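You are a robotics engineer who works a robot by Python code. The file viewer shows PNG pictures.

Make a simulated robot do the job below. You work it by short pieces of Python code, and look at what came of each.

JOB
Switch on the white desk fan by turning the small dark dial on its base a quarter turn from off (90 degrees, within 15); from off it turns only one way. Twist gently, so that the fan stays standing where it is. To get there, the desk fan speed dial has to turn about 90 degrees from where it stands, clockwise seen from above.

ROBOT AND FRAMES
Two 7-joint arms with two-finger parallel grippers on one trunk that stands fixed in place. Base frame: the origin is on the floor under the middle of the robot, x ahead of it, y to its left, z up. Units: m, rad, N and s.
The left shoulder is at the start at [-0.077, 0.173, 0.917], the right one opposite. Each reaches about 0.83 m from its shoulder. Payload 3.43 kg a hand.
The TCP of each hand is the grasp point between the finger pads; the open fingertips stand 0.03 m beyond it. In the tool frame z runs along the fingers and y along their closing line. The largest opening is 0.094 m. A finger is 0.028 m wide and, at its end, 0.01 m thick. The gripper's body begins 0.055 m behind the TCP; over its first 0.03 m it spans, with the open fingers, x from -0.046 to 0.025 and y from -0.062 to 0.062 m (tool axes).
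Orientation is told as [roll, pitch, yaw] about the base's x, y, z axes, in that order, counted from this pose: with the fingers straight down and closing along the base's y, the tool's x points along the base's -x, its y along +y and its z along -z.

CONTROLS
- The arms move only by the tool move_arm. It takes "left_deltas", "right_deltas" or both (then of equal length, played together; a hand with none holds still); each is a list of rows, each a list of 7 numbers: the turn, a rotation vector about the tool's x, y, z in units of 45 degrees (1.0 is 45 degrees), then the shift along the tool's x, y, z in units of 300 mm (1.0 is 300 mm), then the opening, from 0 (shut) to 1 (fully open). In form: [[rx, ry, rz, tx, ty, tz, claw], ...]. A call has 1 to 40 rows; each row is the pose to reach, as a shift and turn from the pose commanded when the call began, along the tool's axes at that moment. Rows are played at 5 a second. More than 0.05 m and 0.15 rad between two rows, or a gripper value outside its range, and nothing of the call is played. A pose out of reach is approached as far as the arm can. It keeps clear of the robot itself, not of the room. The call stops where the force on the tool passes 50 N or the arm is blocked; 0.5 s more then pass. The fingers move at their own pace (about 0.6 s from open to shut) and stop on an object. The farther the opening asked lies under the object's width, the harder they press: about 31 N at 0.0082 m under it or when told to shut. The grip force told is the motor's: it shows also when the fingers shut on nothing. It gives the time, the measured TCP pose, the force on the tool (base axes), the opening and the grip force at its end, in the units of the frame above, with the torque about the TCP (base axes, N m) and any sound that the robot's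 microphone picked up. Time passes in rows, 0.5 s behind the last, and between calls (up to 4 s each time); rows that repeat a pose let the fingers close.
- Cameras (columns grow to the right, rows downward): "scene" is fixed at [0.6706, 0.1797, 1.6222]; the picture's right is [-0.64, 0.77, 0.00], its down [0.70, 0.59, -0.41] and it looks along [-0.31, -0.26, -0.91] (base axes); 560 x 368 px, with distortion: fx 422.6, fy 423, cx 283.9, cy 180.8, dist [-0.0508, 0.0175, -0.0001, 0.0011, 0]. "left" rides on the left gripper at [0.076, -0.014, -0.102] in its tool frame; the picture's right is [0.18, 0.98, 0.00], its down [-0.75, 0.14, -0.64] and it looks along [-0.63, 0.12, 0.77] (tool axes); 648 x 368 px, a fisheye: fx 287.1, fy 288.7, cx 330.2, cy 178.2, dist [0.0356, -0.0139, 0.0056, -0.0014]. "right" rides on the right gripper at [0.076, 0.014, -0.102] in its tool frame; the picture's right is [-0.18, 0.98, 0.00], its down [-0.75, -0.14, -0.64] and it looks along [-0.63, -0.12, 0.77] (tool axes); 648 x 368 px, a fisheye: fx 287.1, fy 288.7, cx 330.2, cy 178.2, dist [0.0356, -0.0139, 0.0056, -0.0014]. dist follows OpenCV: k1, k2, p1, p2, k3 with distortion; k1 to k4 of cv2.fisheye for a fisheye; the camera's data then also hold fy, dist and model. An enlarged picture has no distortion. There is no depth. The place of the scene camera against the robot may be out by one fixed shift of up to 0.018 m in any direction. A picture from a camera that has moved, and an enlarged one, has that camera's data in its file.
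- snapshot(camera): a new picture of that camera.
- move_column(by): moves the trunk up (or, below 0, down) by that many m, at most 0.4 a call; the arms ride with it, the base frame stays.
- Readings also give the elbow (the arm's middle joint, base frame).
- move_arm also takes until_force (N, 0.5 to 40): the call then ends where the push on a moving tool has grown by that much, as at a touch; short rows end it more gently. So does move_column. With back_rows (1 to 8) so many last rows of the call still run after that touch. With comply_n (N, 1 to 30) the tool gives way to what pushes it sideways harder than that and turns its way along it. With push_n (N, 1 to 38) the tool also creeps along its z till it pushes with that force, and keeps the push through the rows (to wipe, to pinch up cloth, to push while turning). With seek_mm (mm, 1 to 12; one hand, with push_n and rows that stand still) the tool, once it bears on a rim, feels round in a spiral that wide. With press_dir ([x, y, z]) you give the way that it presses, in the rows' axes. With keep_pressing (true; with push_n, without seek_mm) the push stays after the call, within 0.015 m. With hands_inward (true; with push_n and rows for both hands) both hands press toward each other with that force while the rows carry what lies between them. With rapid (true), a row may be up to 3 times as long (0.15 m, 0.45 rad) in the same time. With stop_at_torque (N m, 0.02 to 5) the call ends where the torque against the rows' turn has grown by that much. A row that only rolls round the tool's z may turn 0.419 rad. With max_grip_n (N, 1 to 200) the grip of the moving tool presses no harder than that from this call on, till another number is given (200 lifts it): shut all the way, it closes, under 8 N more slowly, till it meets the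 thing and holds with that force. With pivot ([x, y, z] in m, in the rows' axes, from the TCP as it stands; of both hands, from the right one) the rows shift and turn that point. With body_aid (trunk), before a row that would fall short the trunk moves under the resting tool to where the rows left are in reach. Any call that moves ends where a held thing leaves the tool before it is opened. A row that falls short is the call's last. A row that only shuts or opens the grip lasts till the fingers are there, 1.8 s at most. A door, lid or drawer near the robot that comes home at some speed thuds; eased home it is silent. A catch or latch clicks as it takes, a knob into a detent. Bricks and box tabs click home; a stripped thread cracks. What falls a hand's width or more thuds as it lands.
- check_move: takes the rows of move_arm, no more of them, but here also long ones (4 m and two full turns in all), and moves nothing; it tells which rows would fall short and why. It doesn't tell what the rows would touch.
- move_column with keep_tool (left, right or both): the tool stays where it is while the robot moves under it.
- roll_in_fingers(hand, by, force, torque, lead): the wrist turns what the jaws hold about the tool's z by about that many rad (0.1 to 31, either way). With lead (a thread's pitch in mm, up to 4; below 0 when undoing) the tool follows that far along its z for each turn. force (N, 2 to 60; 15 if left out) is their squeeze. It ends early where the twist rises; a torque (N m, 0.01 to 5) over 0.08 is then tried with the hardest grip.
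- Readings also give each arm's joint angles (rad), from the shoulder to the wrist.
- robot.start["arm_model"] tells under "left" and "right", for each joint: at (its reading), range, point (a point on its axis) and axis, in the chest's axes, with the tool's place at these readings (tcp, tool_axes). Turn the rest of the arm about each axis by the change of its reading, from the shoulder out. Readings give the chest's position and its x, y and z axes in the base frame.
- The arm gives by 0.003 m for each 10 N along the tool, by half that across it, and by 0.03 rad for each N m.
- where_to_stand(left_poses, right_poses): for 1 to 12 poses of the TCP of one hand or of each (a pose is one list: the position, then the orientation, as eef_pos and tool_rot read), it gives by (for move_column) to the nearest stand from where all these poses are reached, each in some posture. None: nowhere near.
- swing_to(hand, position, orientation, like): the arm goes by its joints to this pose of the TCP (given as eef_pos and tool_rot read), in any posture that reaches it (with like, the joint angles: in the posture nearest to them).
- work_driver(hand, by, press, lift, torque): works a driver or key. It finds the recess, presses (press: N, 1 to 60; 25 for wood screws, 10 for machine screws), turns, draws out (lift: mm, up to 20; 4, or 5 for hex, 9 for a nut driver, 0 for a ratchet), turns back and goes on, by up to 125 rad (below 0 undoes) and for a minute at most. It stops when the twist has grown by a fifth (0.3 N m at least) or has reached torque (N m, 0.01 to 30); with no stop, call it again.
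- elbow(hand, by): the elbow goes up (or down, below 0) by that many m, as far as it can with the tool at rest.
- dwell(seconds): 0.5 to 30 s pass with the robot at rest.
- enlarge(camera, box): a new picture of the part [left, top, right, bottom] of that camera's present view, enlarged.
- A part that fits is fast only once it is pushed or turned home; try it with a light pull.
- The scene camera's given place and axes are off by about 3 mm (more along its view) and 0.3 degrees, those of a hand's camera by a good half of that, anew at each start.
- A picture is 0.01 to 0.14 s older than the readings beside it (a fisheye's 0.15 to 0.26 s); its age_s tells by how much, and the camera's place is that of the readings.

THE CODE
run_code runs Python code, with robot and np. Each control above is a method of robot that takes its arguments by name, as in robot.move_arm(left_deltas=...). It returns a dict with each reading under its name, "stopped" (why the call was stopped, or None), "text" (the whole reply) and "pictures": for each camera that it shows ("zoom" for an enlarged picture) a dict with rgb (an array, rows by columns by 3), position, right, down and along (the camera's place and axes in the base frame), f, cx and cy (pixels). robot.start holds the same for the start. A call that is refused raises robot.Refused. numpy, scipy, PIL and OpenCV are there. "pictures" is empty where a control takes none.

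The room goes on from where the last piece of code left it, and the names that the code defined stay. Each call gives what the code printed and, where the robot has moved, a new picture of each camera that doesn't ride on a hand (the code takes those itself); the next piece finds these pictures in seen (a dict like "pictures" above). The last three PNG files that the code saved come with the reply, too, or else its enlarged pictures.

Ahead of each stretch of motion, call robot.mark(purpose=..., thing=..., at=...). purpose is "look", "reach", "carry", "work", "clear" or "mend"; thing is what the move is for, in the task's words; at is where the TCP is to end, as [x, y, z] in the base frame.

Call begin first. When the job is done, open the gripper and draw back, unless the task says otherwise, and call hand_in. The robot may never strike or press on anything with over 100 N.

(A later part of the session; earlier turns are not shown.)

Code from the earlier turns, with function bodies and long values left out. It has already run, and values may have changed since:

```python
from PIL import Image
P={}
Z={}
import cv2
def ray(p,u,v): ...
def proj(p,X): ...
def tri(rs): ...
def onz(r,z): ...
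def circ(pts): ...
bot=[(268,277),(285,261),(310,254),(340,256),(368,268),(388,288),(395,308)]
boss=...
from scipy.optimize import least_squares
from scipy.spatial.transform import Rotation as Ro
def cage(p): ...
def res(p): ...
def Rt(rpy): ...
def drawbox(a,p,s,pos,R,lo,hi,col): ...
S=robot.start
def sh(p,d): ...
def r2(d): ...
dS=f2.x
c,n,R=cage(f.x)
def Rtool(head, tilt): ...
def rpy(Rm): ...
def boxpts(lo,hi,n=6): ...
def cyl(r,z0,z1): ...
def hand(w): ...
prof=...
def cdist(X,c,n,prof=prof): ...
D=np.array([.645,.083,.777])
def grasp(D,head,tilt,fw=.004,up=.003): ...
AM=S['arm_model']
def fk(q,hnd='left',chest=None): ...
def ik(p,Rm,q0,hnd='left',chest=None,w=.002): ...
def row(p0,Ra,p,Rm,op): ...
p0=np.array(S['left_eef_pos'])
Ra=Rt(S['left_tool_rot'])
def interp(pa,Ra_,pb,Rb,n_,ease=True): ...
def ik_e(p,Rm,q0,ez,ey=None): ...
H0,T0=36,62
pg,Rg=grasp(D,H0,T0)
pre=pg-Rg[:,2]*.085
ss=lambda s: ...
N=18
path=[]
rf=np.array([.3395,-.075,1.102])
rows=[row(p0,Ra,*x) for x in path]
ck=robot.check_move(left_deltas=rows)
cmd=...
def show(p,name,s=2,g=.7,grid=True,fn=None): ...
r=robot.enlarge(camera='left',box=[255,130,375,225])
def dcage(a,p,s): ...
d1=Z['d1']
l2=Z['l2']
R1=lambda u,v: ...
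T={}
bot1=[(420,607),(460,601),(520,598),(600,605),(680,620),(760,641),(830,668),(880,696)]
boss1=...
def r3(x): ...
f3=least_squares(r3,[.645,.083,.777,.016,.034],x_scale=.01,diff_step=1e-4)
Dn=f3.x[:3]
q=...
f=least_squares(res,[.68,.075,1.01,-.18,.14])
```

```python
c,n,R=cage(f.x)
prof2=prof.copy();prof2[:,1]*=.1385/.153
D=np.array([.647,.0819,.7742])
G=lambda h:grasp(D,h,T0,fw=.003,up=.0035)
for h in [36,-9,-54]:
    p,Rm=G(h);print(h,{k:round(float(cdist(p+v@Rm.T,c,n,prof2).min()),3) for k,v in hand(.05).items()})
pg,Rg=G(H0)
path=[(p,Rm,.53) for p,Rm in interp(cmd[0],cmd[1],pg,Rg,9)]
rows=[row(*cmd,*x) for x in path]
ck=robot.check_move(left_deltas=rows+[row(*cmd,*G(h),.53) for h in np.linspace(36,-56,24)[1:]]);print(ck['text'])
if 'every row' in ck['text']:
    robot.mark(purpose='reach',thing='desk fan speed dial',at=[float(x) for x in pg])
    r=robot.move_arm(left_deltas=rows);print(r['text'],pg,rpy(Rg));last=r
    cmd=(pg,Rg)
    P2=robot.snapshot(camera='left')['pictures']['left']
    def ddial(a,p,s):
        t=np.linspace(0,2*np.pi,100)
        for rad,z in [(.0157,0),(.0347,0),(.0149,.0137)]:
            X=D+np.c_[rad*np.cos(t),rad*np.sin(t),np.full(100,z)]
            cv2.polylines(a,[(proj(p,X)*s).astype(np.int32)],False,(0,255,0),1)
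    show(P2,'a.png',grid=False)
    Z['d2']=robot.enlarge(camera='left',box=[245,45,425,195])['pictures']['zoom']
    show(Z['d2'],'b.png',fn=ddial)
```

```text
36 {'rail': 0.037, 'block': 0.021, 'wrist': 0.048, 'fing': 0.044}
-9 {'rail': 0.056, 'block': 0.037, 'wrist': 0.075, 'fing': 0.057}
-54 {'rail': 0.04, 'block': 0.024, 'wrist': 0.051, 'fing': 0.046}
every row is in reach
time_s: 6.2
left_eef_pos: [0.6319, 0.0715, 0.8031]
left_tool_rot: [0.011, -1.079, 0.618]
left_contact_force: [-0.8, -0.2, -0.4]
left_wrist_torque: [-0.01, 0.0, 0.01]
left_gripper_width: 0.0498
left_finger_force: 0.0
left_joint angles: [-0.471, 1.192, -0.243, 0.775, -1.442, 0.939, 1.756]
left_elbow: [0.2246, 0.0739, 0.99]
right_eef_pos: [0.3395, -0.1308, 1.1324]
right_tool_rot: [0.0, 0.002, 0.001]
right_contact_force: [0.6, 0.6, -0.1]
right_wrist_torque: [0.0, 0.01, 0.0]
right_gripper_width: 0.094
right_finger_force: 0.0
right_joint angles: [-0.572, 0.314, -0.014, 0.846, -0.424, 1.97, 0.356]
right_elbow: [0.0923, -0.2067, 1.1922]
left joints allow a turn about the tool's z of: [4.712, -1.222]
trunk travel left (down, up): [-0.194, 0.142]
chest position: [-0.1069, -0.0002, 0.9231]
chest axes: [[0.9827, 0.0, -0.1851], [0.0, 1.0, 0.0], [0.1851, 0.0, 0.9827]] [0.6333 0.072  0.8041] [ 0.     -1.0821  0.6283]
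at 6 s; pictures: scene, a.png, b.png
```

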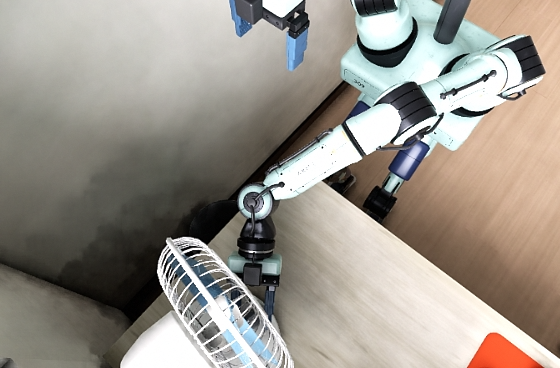

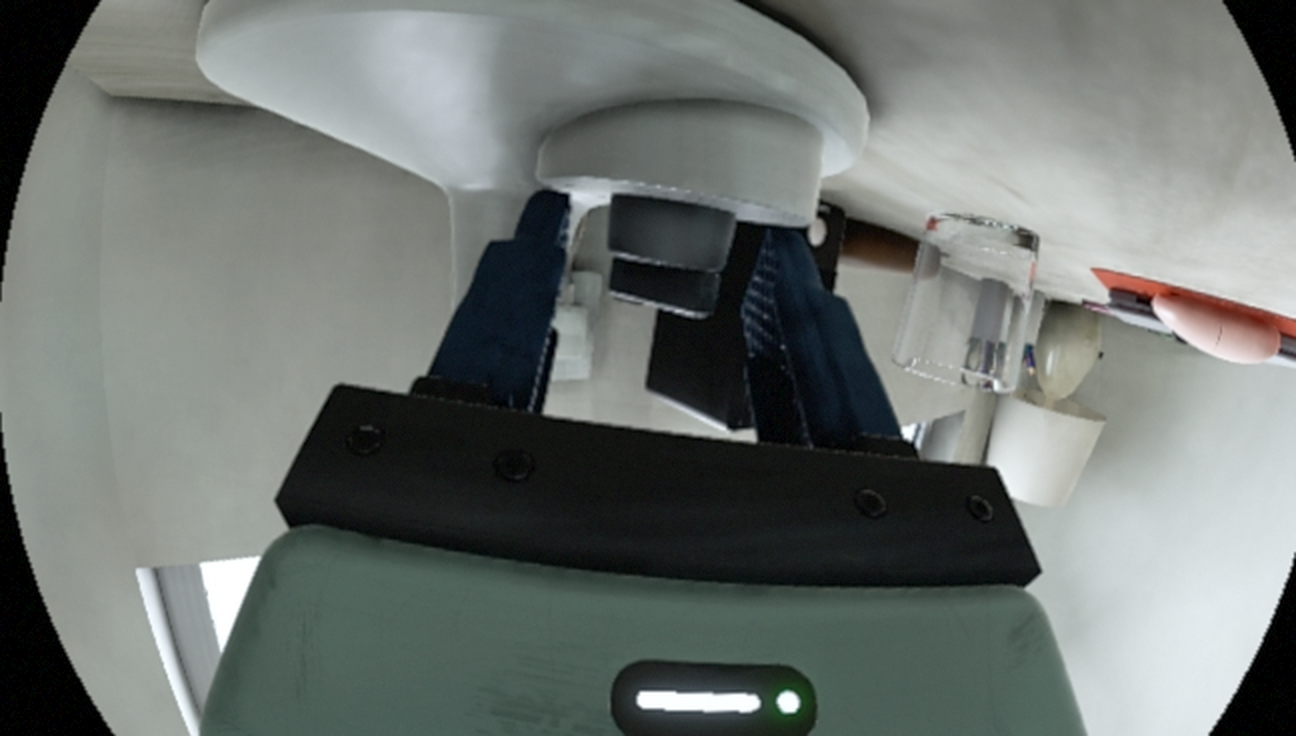

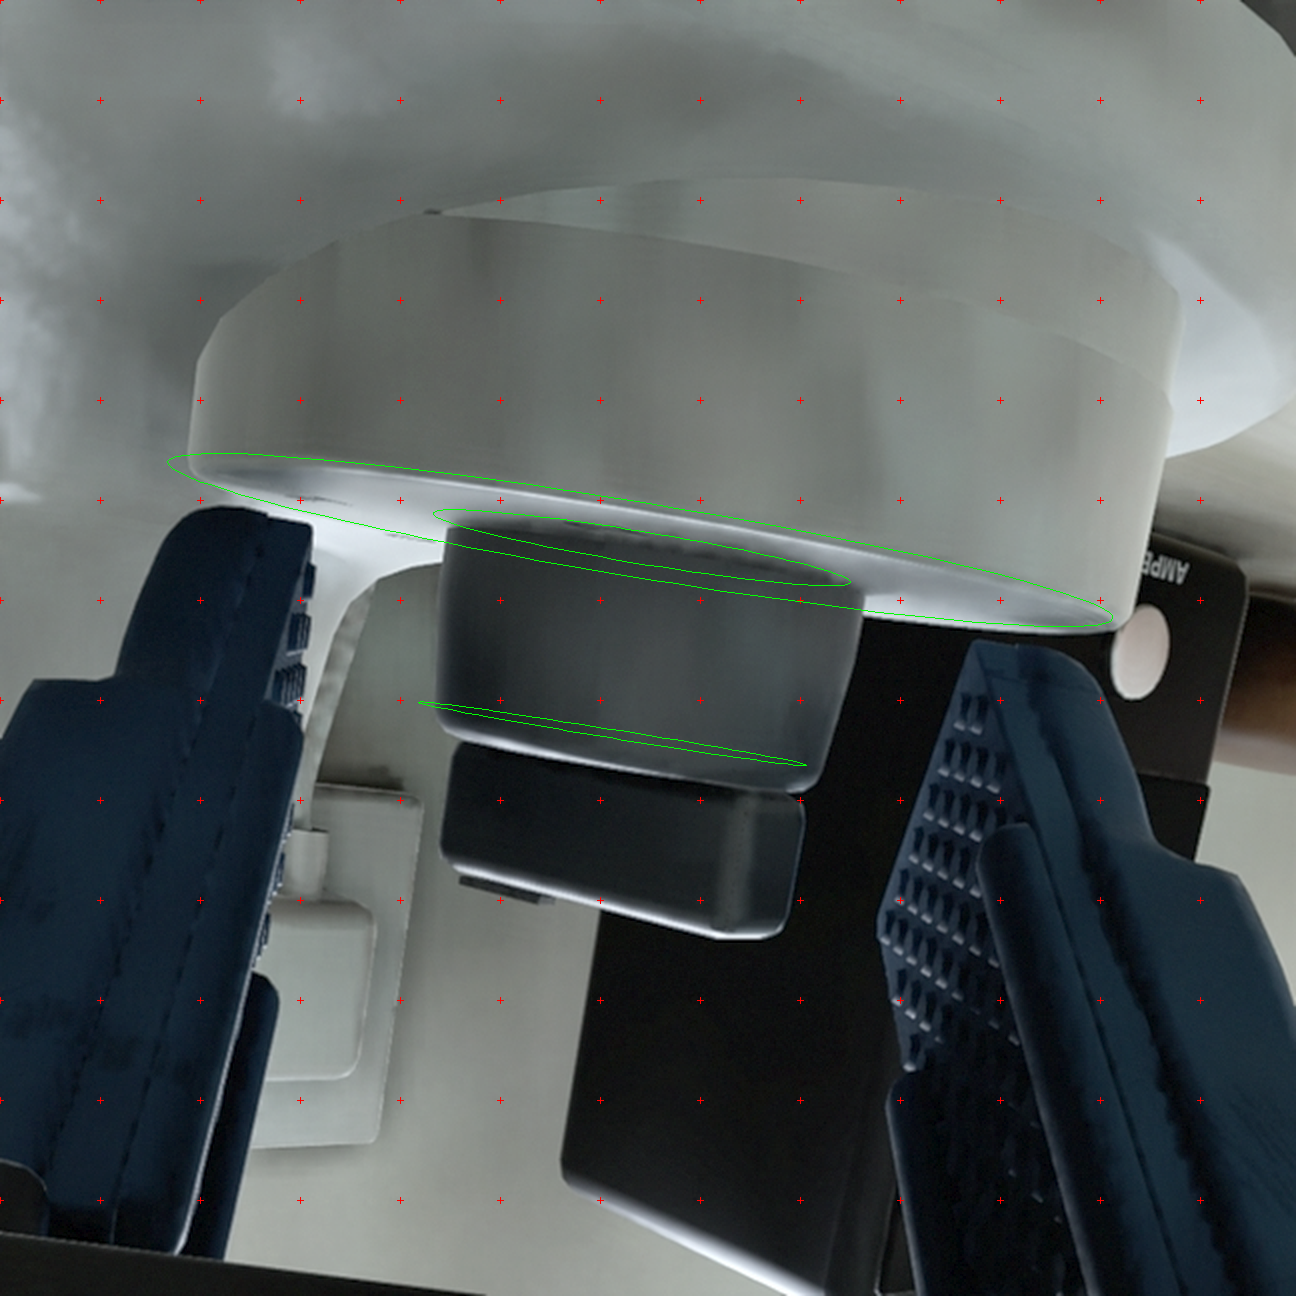

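```python
Z['d2']=robot.enlarge(camera='left',box=[245,45,425,195])['pictures']['zoom']
def camR(p): return np.array([p['right'],p['down'],p['along']]).T
Rct=Rt(S['left_tool_rot']).T@camR(P['left']); tct=Rt(S['left_tool_rot']).T@(P['left']['position']-p0);print(tct)
def tcp(p):
    Rm=camR(p)@np.linalg.inv(Rct);return p['position']-Rm@tct,Rm
pp,Rp=tcp(Z['d2']);print(pp,rpy(Rp),'dial in tool',Rp.T@(D+[0,0,.008]-pp))
def both(w):
    def fn(a,p,s):
        ddial(a,p,s);pp,Rp=tcp(p)
        for sg in(1,-1): drawbox(a,p,s,pp,Rp,(-.014,sg*w/2,0),(.014,sg*(w/2+.01),.03),(255,255,0))
    return fn
show(Z['d2'],'b.png',fn=both(.0498))
```

```text
[ 0.0751 -0.0139 -0.1019]
[0.6316 0.0711 0.8032] [ 0.005  -1.0807  0.6218] dial in tool [ 0.0096 -0.0004  0.0265]
at 6 s; pictures: b.png
```

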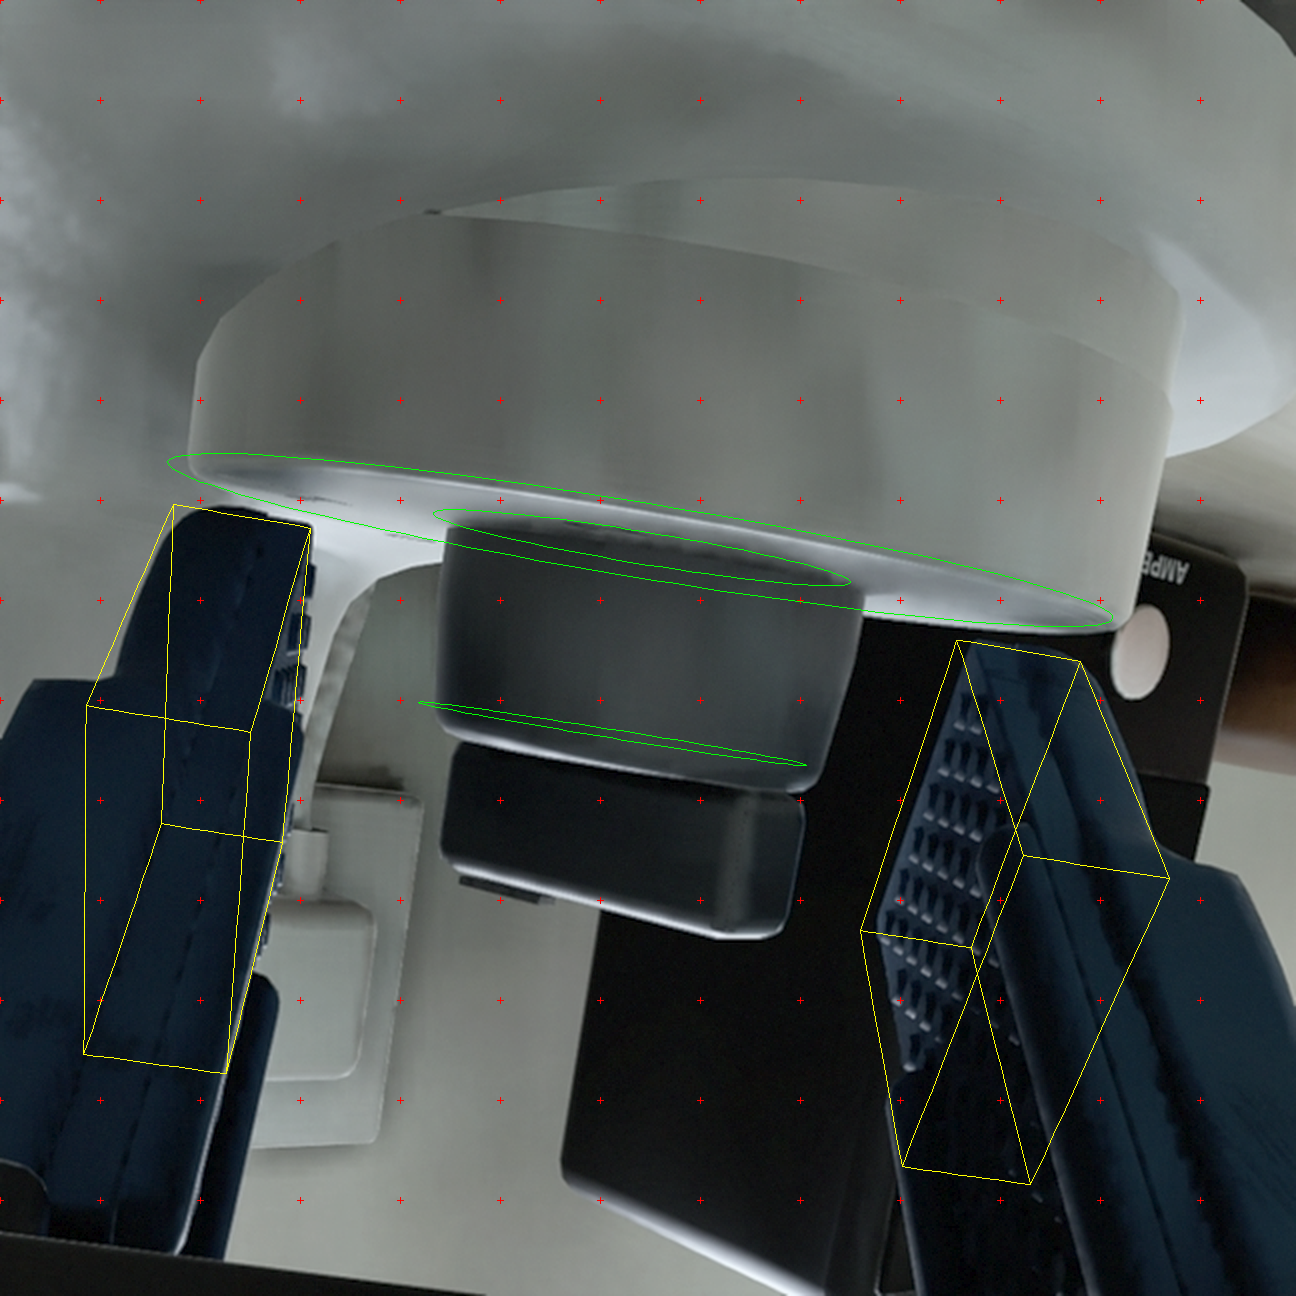

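```python
d2=Z['d2'];R2=lambda u,v:ray(d2,u/2,v/2)
sil=[(R1(88,520),R1(1213,730)),(R2(190,450),R2(1137,600)),(ray(l2,188,268),ray(l2,476,312))]
for (a,b) in sil:
    aa=np.arctan2(a[1][1],a[1][0]);bb=np.arctan2(b[1][1],b[1][0]);v=(D-a[0])[:2]
    print('half angle',(bb-aa)/2,'dist',np.linalg.norm(v),'radius',np.linalg.norm(v)*np.sin((bb-aa)/2),'lat',np.linalg.norm(v)*((aa+bb)/2-np.arctan2(v[1],v[0])))
for (a,b) in [(R1(382,760),R1(880,820)),(R2(441,620),R2(850,675))]:
    aa=np.arctan2(a[1][1],a[1][0]);bb=np.arctan2(b[1][1],b[1][0]);v=(D-a[0])[:2]
    print('half angle',(bb-aa)/2,'dist',np.linalg.norm(v),'radius',np.linalg.norm(v)*np.sin((bb-aa)/2),'lat',np.linalg.norm(v)*((aa+bb)/2-np.arctan2(v[1],v[0])))
print('speck',tri([R1(398,167),R2(433,212)]),tri([R1(398,167),R2(433,212),ray(l2,238,173)]))
print('mark w/ scene',tri([R1(460,1130),R2(507,890),ray(sh(Z['s2'],dS),546/2,383/2)]))
```

```text
half angle 0.15992054087233287 dist 0.21837557097807442 radius 0.03477407392571665 lat -1.6594796379988546e-05
half angle 0.24206450887839448 dist 0.14470176225602782 radius 0.03468609106428776 lat 0.0014404860993023458
half angle 0.08618180601077863 dist 0.40120239281439984 radius 0.03453356117610297 lat 0.000914875738655565
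half angle 0.07125123777946674 dist 0.21837557097807442 radius 0.015546367796144118 lat 1.727424169049081e-05
half angle 0.10717202975144752 dist 0.14470176225602782 radius 0.015478311571222052 lat 0.0014327628841596285
speck (array([0.6295, 0.0472, 0.7611]), [0.0005, 0.0005]) (array([0.6308, 0.0517, 0.7578]), [0.004, 0.0036, 0.0075])
mark w/ scene (array([0.6547, 0.0785, 0.8018]), [0.0004, 0.0013, 0.0011])
at 6 s; pictures: none, as the robot has not moved
```

```python
D=np.array([.6467,.0824,.7742])
pg2=cmd[0]+.002*np.array([np.cos(np.radians(36)),np.sin(np.radians(36)),0])
robot.mark(purpose='reach',thing='desk fan speed dial',at=[float(x) for x in pg2])
r=robot.move_arm(left_deltas=[row(*cmd,pg2,Rg,.43),row(*cmd,pg2,Rg,0.)],max_grip_n=16);print(r['text']);last=r
cmd=(pg2,Rg)
P3=robot.snapshot(camera='left')['pictures']['left']
Z['d3']=robot.enlarge(camera='left',box=[245,45,425,195])['pictures']['zoom']
show(Z['d3'],'b.png',fn=both(r['left_gripper_width']))
```

```text
time_s: 7.8
left_eef_pos: [0.6334, 0.0745, 0.8027]
left_tool_rot: [0.01, -1.078, 0.618]
left_contact_force: [-0.6, -0.2, -0.7]
left_wrist_torque: [0.0, 0.02, -0.02]
left_gripper_width: 0.0315
left_finger_force: 15.5
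left_joint angles: [-0.468, 1.194, -0.239, 0.764, -1.438, 0.937, 1.749]
left_elbow: [0.2248, 0.077, 0.9879]
right_eef_pos: [0.3397, -0.1308, 1.1324]
right_tool_rot: [0.0, 0.002, 0.001]
right_contact_force: [-0.2, 0.6, -0.1]
right_wrist_torque: [0.01, -0.01, 0.01]
right_gripper_width: 0.094
right_finger_force: 0.0
right_joint angles: [-0.572, 0.314, -0.014, 0.846, -0.424, 1.97, 0.356]
right_elbow: [0.0923, -0.2067, 1.1922]
left joints allow a turn about the tool's z of: [4.712, -1.222]
trunk travel left (down, up): [-0.194, 0.142]
chest position: [-0.1068, -0.0002, 0.9231]
chest axes: [[0.9827, 0.0, -0.1852], [0.0, 1.0, 0.0], [0.1852, 0.0, 0.9827]]
at 8 s; pictures: scene, b.png
```

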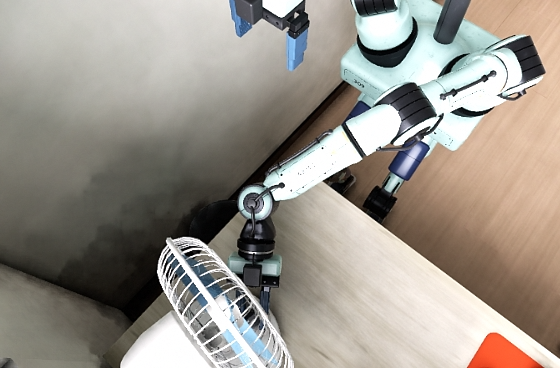

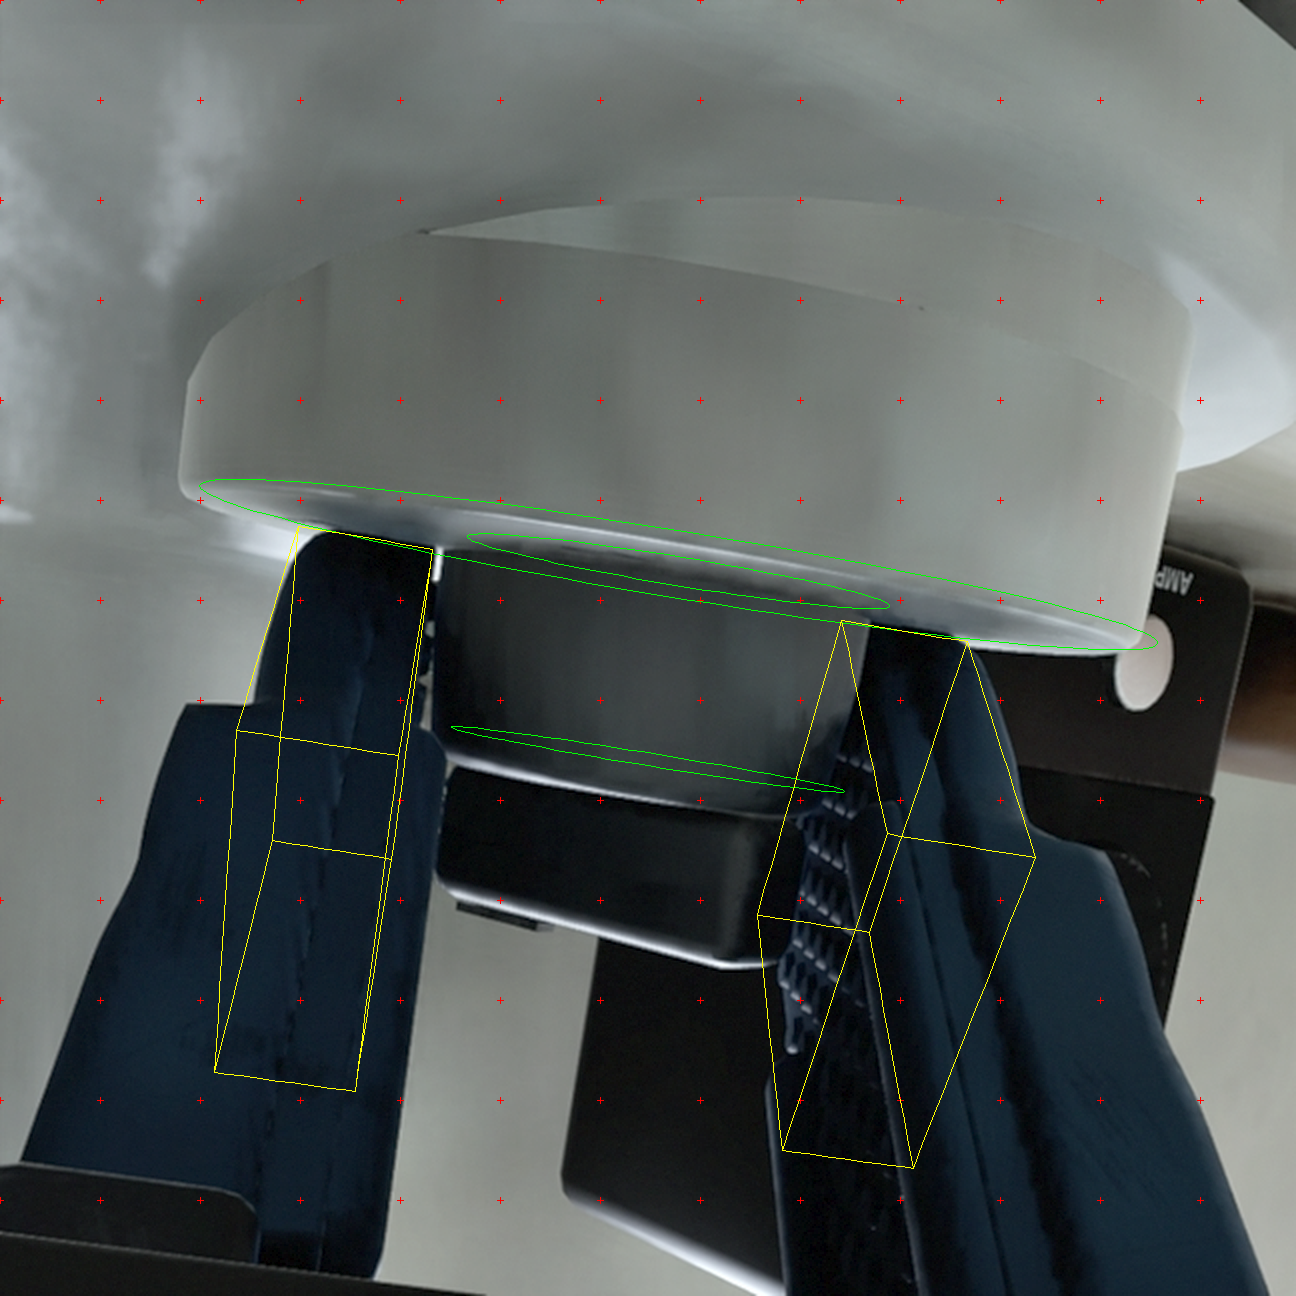

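```python
g0=cmd
A=g0[0]+.0157*np.array([np.cos(np.radians(36)),np.sin(np.radians(36)),0]);print(A)
def TP(a):
    Q=Ro.from_euler('z',-a,degrees=True).as_matrix();return A+Q@(g0[0]-A),Q@g0[1]
ck=robot.check_move(left_deltas=[row(*cmd,*TP(a),0.) for a in np.linspace(0,91,31)[1:]]);print(ck['text'])
if 'every row' in ck['text']:
    robot.mark(purpose='work',thing='desk fan speed dial',at=[float(x) for x in TP(90)[0]])
    an=[1.5,4.5,8,11.5,15,18.5,22,24]
    r=robot.move_arm(left_deltas=[row(*cmd,*TP(a),0.) for a in an],stop_at_torque=.6);print(r['stopped'],r['text']);last=r
    cmd=TP(an[-1])
    P4=robot.snapshot(camera='left')['pictures']['left']
    Z['d4']=robot.enlarge(camera='left',box=[245,45,425,195])['pictures']['zoom']
    show(P4,'a.png',grid=False);show(Z['d4'],'b.png',fn=both(r['left_gripper_width']))
```

```text
[0.6476 0.0824 0.8041]
every row is in reach
None time_s: 9.8
left_eef_pos: [0.6316, 0.0781, 0.8031]
left_tool_rot: [0.008, -1.075, 0.2]
left_contact_force: [-1.5, -1.8, 0.5]
left_wrist_torque: [-0.04, 0.09, -0.01]
left_gripper_width: 0.0315
left_finger_force: 15.7
left_joint angles: [-0.476, 0.955, -0.358, 1.223, -1.906, 0.468, 2.073]
left_elbow: [0.2097, 0.1196, 1.0555]
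right_eef_pos: [0.3397, -0.1308, 1.1324]
right_tool_rot: [0.0, 0.002, 0.001]
right_contact_force: [-0.1, -0.3, 0.1]
right_wrist_torque: [0.0, -0.05, 0.02]
right_gripper_width: 0.094
right_finger_force: 0.0
right_joint angles: [-0.572, 0.314, -0.014, 0.846, -0.424, 1.97, 0.356]
right_elbow: [0.0923, -0.2067, 1.1922]
left joints allow a turn about the tool's z of: [6.283, -1.047]
trunk travel left (down, up): [-0.194, 0.142]
chest position: [-0.1067, -0.0002, 0.9232]
chest axes: [[0.9827, 0.0, -0.1853], [0.0, 1.0, 0.0], [0.1853, 0.0, 0.9827]]
at 10 s; pictures: scene, a.png, b.png
```

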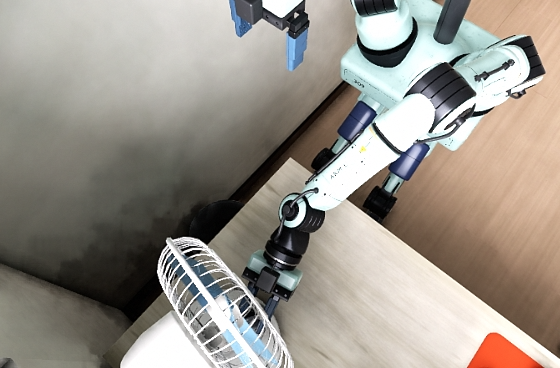

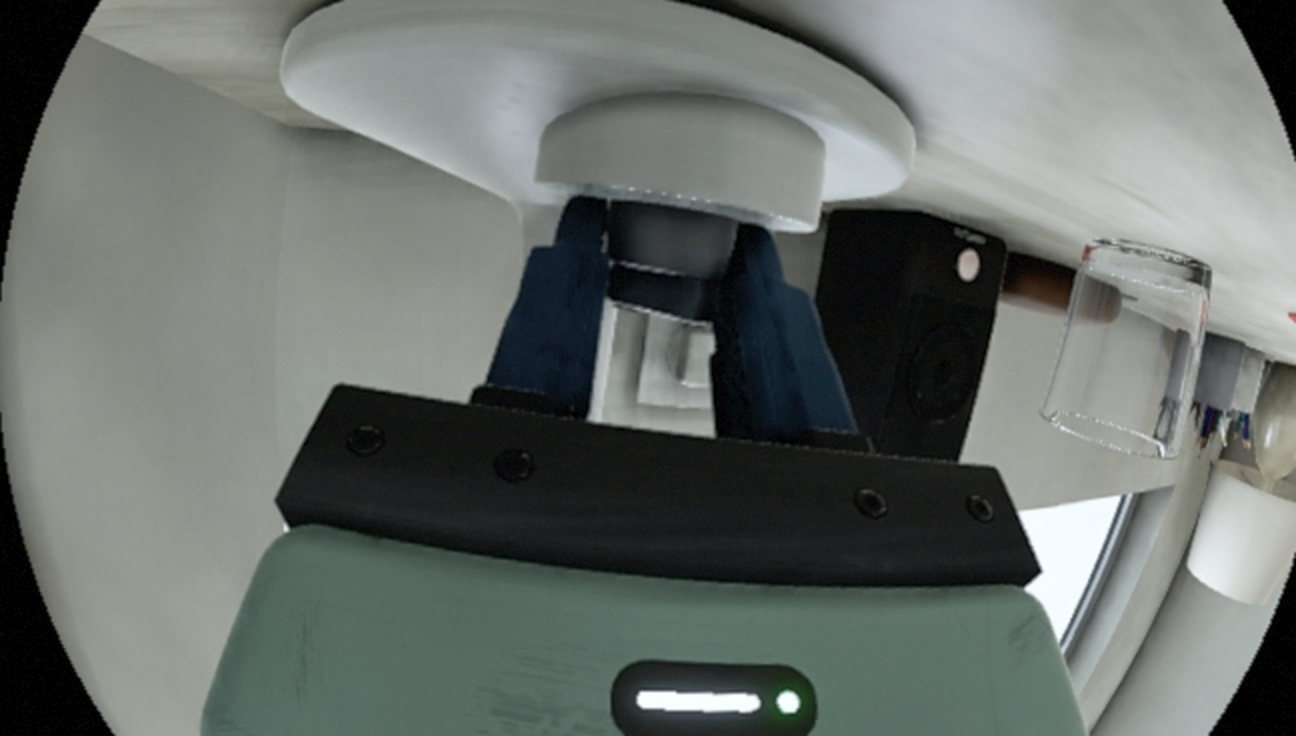

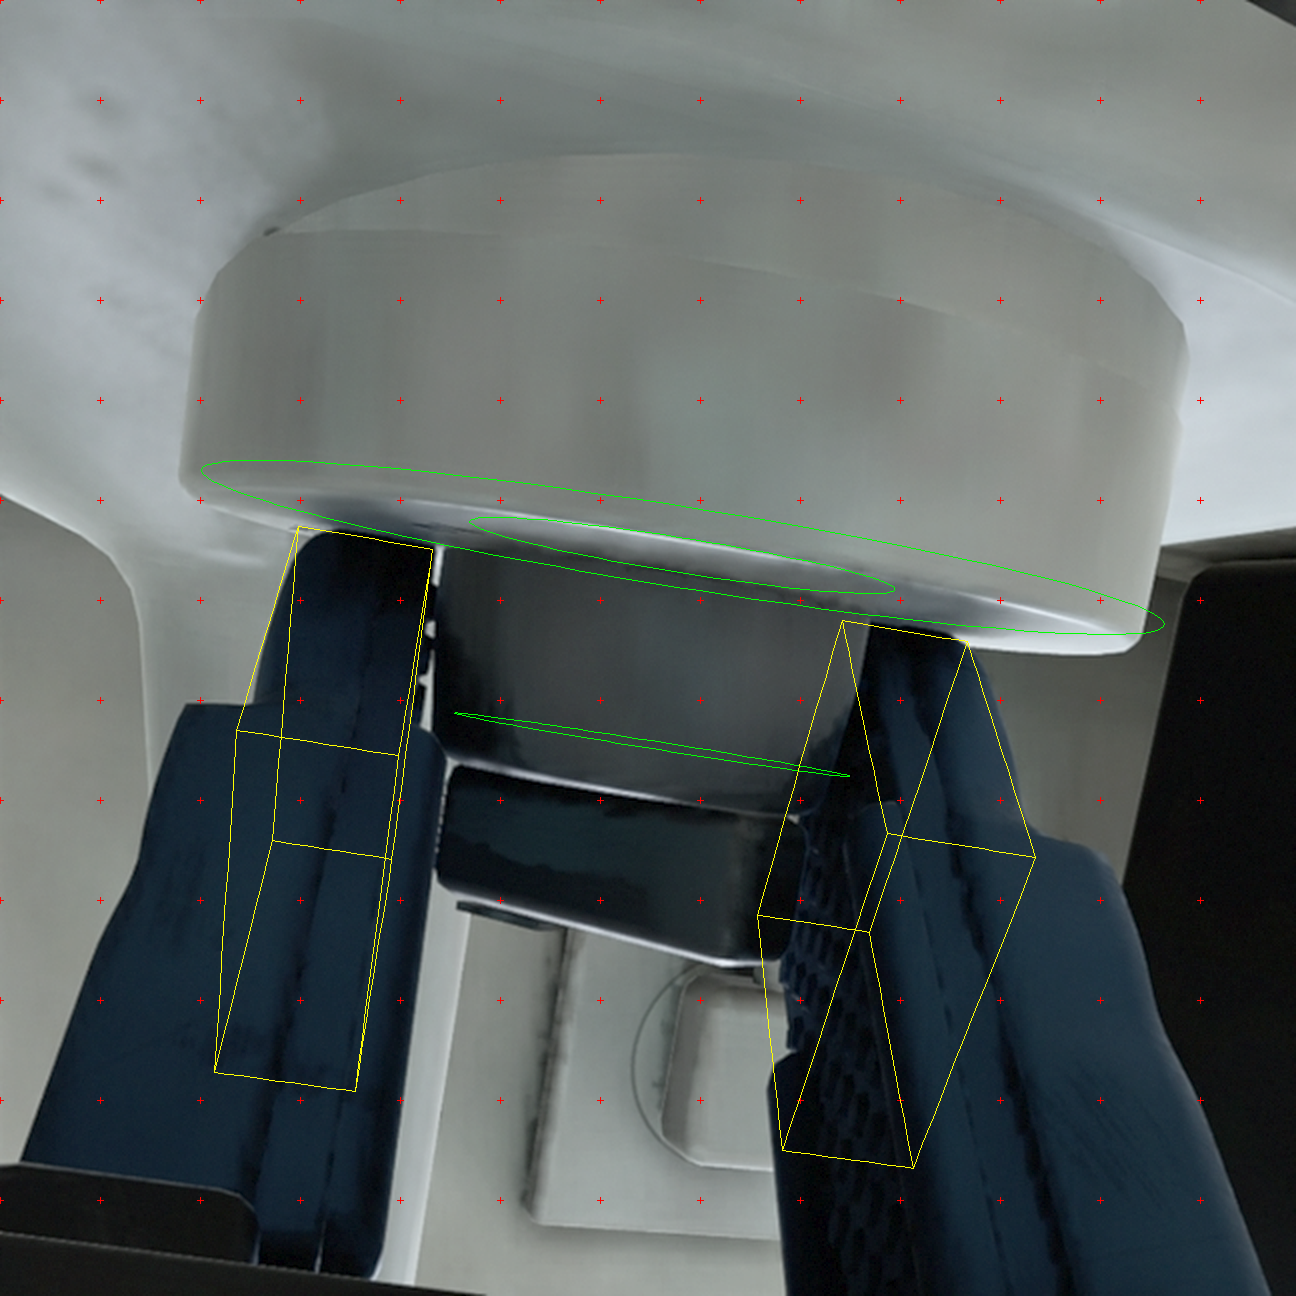

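```python
v=np.r_[.4,.8,np.ones(22),.8,.55,.3];an=24+66*np.cumsum(v)/v.sum()
rows=[row(*cmd,*TP(a),0.) for a in an]
ck=robot.check_move(left_deltas=rows);print(ck['text'])
if 'every row' in ck['text']:
    robot.mark(purpose='work',thing='desk fan speed dial',at=[float(x) for x in TP(90)[0]])
    r=robot.move_arm(left_deltas=rows,stop_at_torque=.6,until_force=14);print(r['stopped'],r['text'],TP(90)[0],rpy(TP(90)[1]));last=r
    cmd=TP(an[-1])
    P5=robot.snapshot(camera='left')['pictures']['left']
    Z['d5']=robot.enlarge(camera='left',box=[245,45,425,195])['pictures']['zoom']
    show(P5,'a.png',grid=False);show(Z['d5'],'b.png',fn=both(r['left_gripper_width']))
```

```text
every row is in reach
None time_s: 15.7
left_eef_pos: [0.6372, 0.0935, 0.8029]
left_tool_rot: [-0.011, -1.08, -0.941]
left_contact_force: [-2.1, -3.3, -1.6]
left_wrist_torque: [0.01, 0.09, -0.07]
left_gripper_width: 0.0311
left_finger_force: 14.9
left_joint angles: [0.141, 1.108, 0.319, 0.597, -2.637, -0.834, 1.642]
left_elbow: [0.2361, 0.2415, 0.9576]
right_eef_pos: [0.3397, -0.1312, 1.1323]
right_tool_rot: [0.0, 0.002, 0.001]
right_contact_force: [0.1, 0.1, 0.8]
right_wrist_torque: [0.01, 0.0, -0.01]
right_gripper_width: 0.094
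right_finger_force: 0.2
right_joint angles: [-0.574, 0.316, -0.014, 0.84, -0.426, 1.974, 0.354]
right_elbow: [0.0916, -0.2072, 1.1937]
left joints allow a turn about the tool's z of: [4.712, -1.396]
trunk travel left (down, up): [-0.194, 0.142]
chest position: [-0.1069, -0.0012, 0.922]
chest axes: [[0.9826, 0.0001, -0.1856], [0.0, 1.0, 0.0003], [0.1856, -0.0003, 0.9826]]
heard: click [0.6384 0.0951 0.8041] [ 0.     -1.0821 -0.9425]
at 16 s; pictures: scene, a.png, b.png
```

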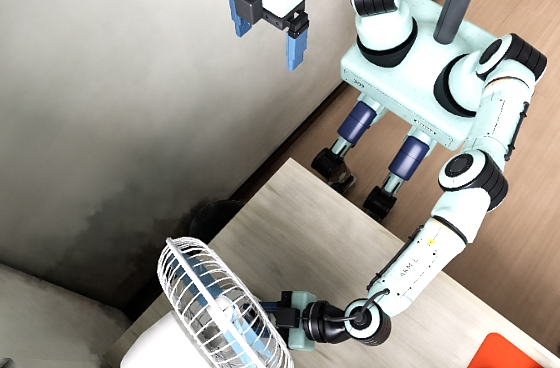

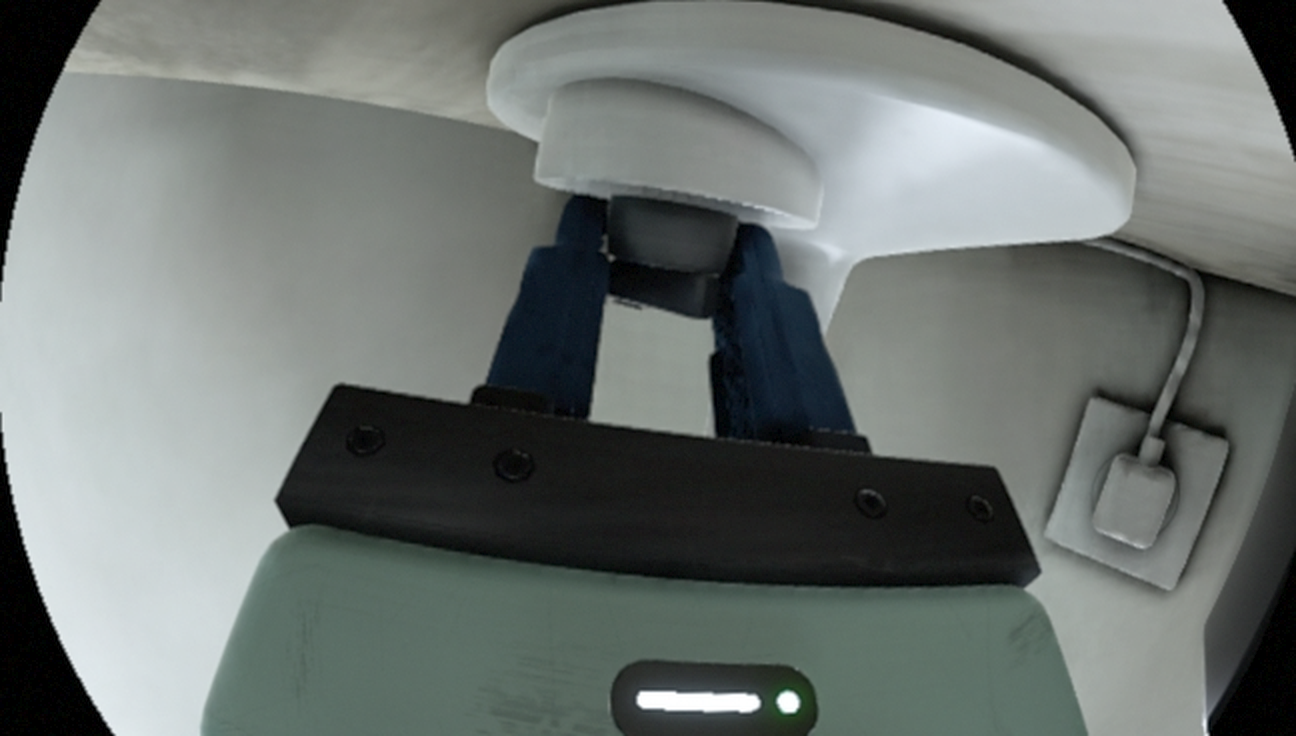

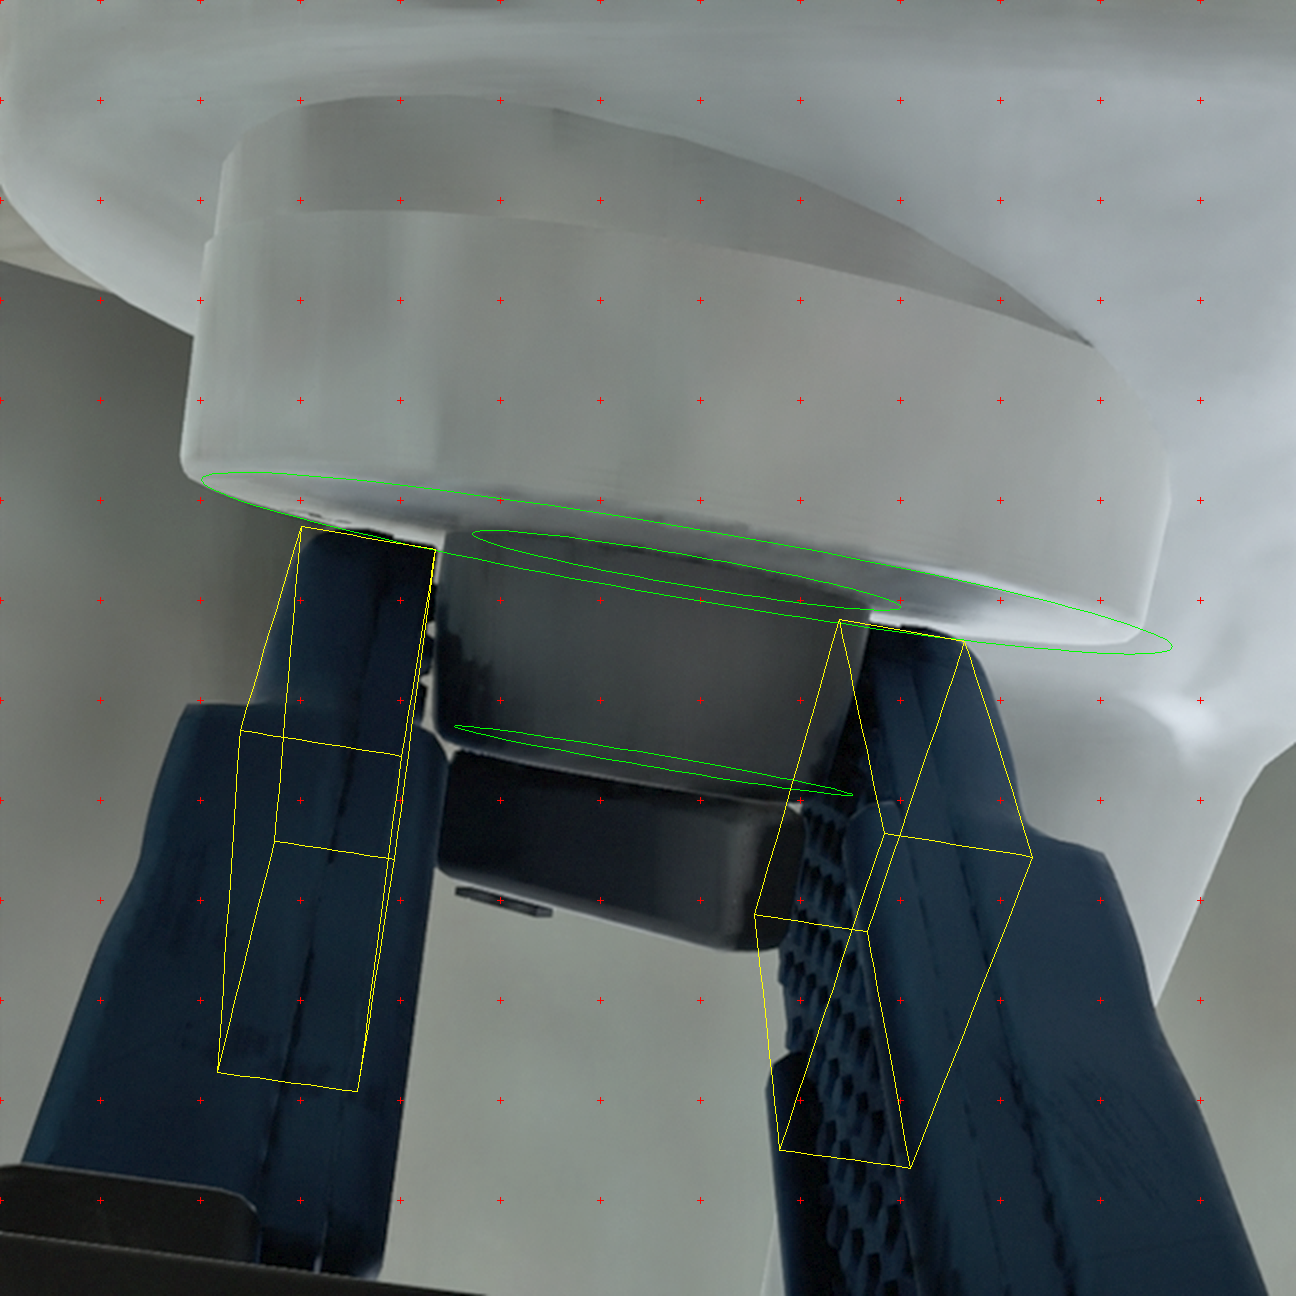

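```python
endp=np.array([.52,.185,.90])
robot.mark(purpose='clear',thing='desk fan speed dial',at=[float(x) for x in endp])
r=robot.move_arm(left_deltas=[[0,0,0,0,0,0,.56]]);print(r['text']);last=r
Z['d6']=robot.enlarge(camera='left',box=[245,45,425,195])['pictures']['zoom']
show(Z['d6'],'b.png')
```

```text
time_s: 18.6
left_eef_pos: [0.638, 0.0932, 0.8031]
left_tool_rot: [-0.012, -1.078, -0.942]
left_contact_force: [0.4, 0.5, -0.2]
left_mean force: [-0.05, 0.1, -0.31]
left_wrist_torque: [-0.02, 0.0, 0.04]
left_gripper_width: 0.0521
left_finger_force: 0.1
left_joint angles: [0.138, 1.112, 0.312, 0.592, -2.634, -0.838, 1.642]
left_elbow: [0.2373, 0.2382, 0.9522]
right_eef_pos: [0.3395, -0.1308, 1.1324]
right_tool_rot: [0.0, 0.002, 0.001]
right_contact_force: [0.0, 0.2, -0.2]
right_mean force: [-0.02, -0.23, -0.16]
right_wrist_torque: [-0.01, -0.01, 0.0]
right_gripper_width: 0.094
right_finger_force: 0.0
right_joint angles: [-0.574, 0.316, -0.014, 0.84, -0.426, 1.974, 0.354]
right_elbow: [0.0916, -0.2072, 1.1937]
left joints allow a turn about the tool's z of: [4.712, -1.396]
trunk travel left (down, up): [-0.193, 0.143]
chest position: [-0.1071, -0.0009, 0.922]
chest axes: [[0.9827, 0.0, -0.1853], [0.0, 1.0, 0.0], [0.1853, 0.0, 0.9827]]
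at 19 s; pictures: scene, b.png
```

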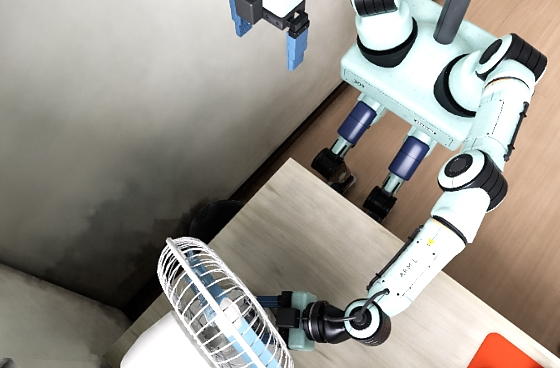

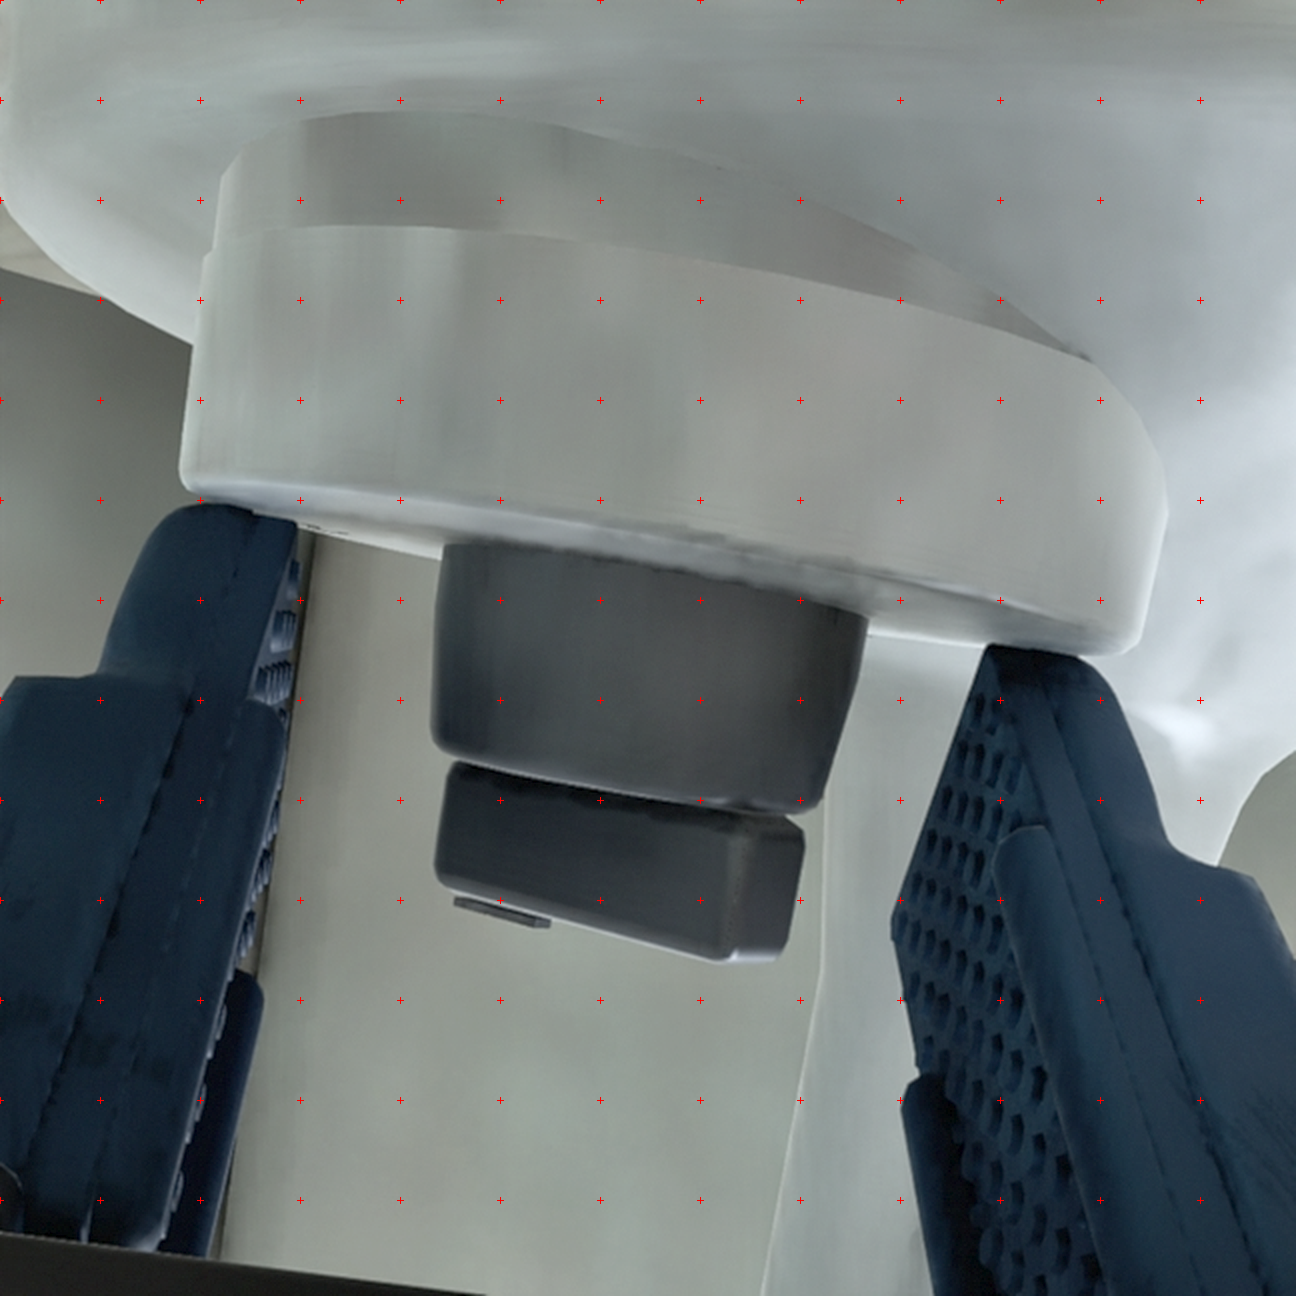

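```python
pa=cmd[0];pb=pa-cmd[1][:,2]*.08;N=13;path=[]
for i in range(1,N+1):
    a=ss(i/N);p=(1-a)**2*pa+2*a*(1-a)*pb+a*a*endp
    path.append((p,Rtool(-54+4*a*a,62-14*a*a),.56+.44*a*a))
cl=[];gl=[]
for p,Rm,o in path:
    X=np.concatenate([p+v@Rm.T for v in hand(.094*o).values()]+[p+boxpts((.03,-.04,-.125),(.1,.015,-.08))@Rm.T])
    cl.append(cdist(X,c,n,prof2).min())
    gl.append(np.hypot(np.maximum(np.linalg.norm(X[:,:2]-[.648,.33],axis=1)-.042,0),np.maximum(X[:,2]-.84,0)).min())
print(np.array(cl),np.array(gl))
rows=[row(*cmd,*x) for x in path]
ck=robot.check_move(left_deltas=rows);print(ck['text'])
if 'every row' in ck['text'] and min(cl)>.018 and min(gl)>.03:
    robot.mark(purpose='clear',thing='desk fan speed dial',at=[float(x) for x in endp])
    r=robot.move_arm(left_deltas=rows);print(r['stopped'],r['text']);cmd=path[-1][:2]
    P7=robot.snapshot(camera='left')['pictures']['left'];show(P7,'a.png',grid=False)
    u,v=proj(P7,D+[0,0,.01])[0];print(u,v)
    v=max(v,42)
    Z['d7']=robot.enlarge(camera='left',box=[int(u-42),int(v-42),int(u+42),int(v+42)])['pictures']['zoom'];show(Z['d7'],'b.png')
    Z['s7']=robot.enlarge(camera='scene',box=[190,270,310,368])['pictures']['zoom'];show(Z['s7'],'c.png',g=1,grid=False)
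```

```text
[0.0232 0.0255 0.0292 0.0352 0.0446 0.0474 0.0491 0.0533 0.0603 0.0673
 0.074  0.0791 0.081 ] [0.0615 0.0622 0.065  0.0688 0.0696 0.0746 0.0806 0.0873 0.0922 0.0947
 0.0966 0.0987 0.0997]
every row is in reach
None time_s: 24.3
left_eef_pos: [0.5197, 0.1859, 0.8995]
left_tool_rot: [-0.002, -0.839, -0.87]
left_contact_force: [0.6, -0.1, 0.2]
left_wrist_torque: [0.0, 0.0, -0.05]
left_gripper_width: 0.0922
left_finger_force: 0.0
left_joint angles: [0.119, 0.452, 0.019, 1.346, -2.553, -0.785, 1.674]
left_elbow: [0.1378, 0.2845, 1.1311]
right_eef_pos: [0.3395, -0.1307, 1.1324]
right_tool_rot: [0.0, 0.002, 0.001]
right_contact_force: [0.2, 0.8, 0.6]
right_wrist_torque: [-0.01, -0.03, -0.01]
right_gripper_width: 0.094
right_finger_force: 0.1
right_joint angles: [-0.574, 0.316, -0.014, 0.841, -0.426, 1.974, 0.354]
right_elbow: [0.0916, -0.2072, 1.1937]
left joints allow a turn about the tool's z of: [4.712, -1.396]
trunk travel left (down, up): [-0.193, 0.143]
chest position: [-0.1071, -0.0009, 0.9222]
chest axes: [[0.9827, 0.0, -0.1853], [0.0, 1.0, -0.0001], [0.1853, 0.0001, 0.9827]]
354.72193306376505 74.25143530184958
at 24 s; pictures: scene, a.png, b.png, c.png
```

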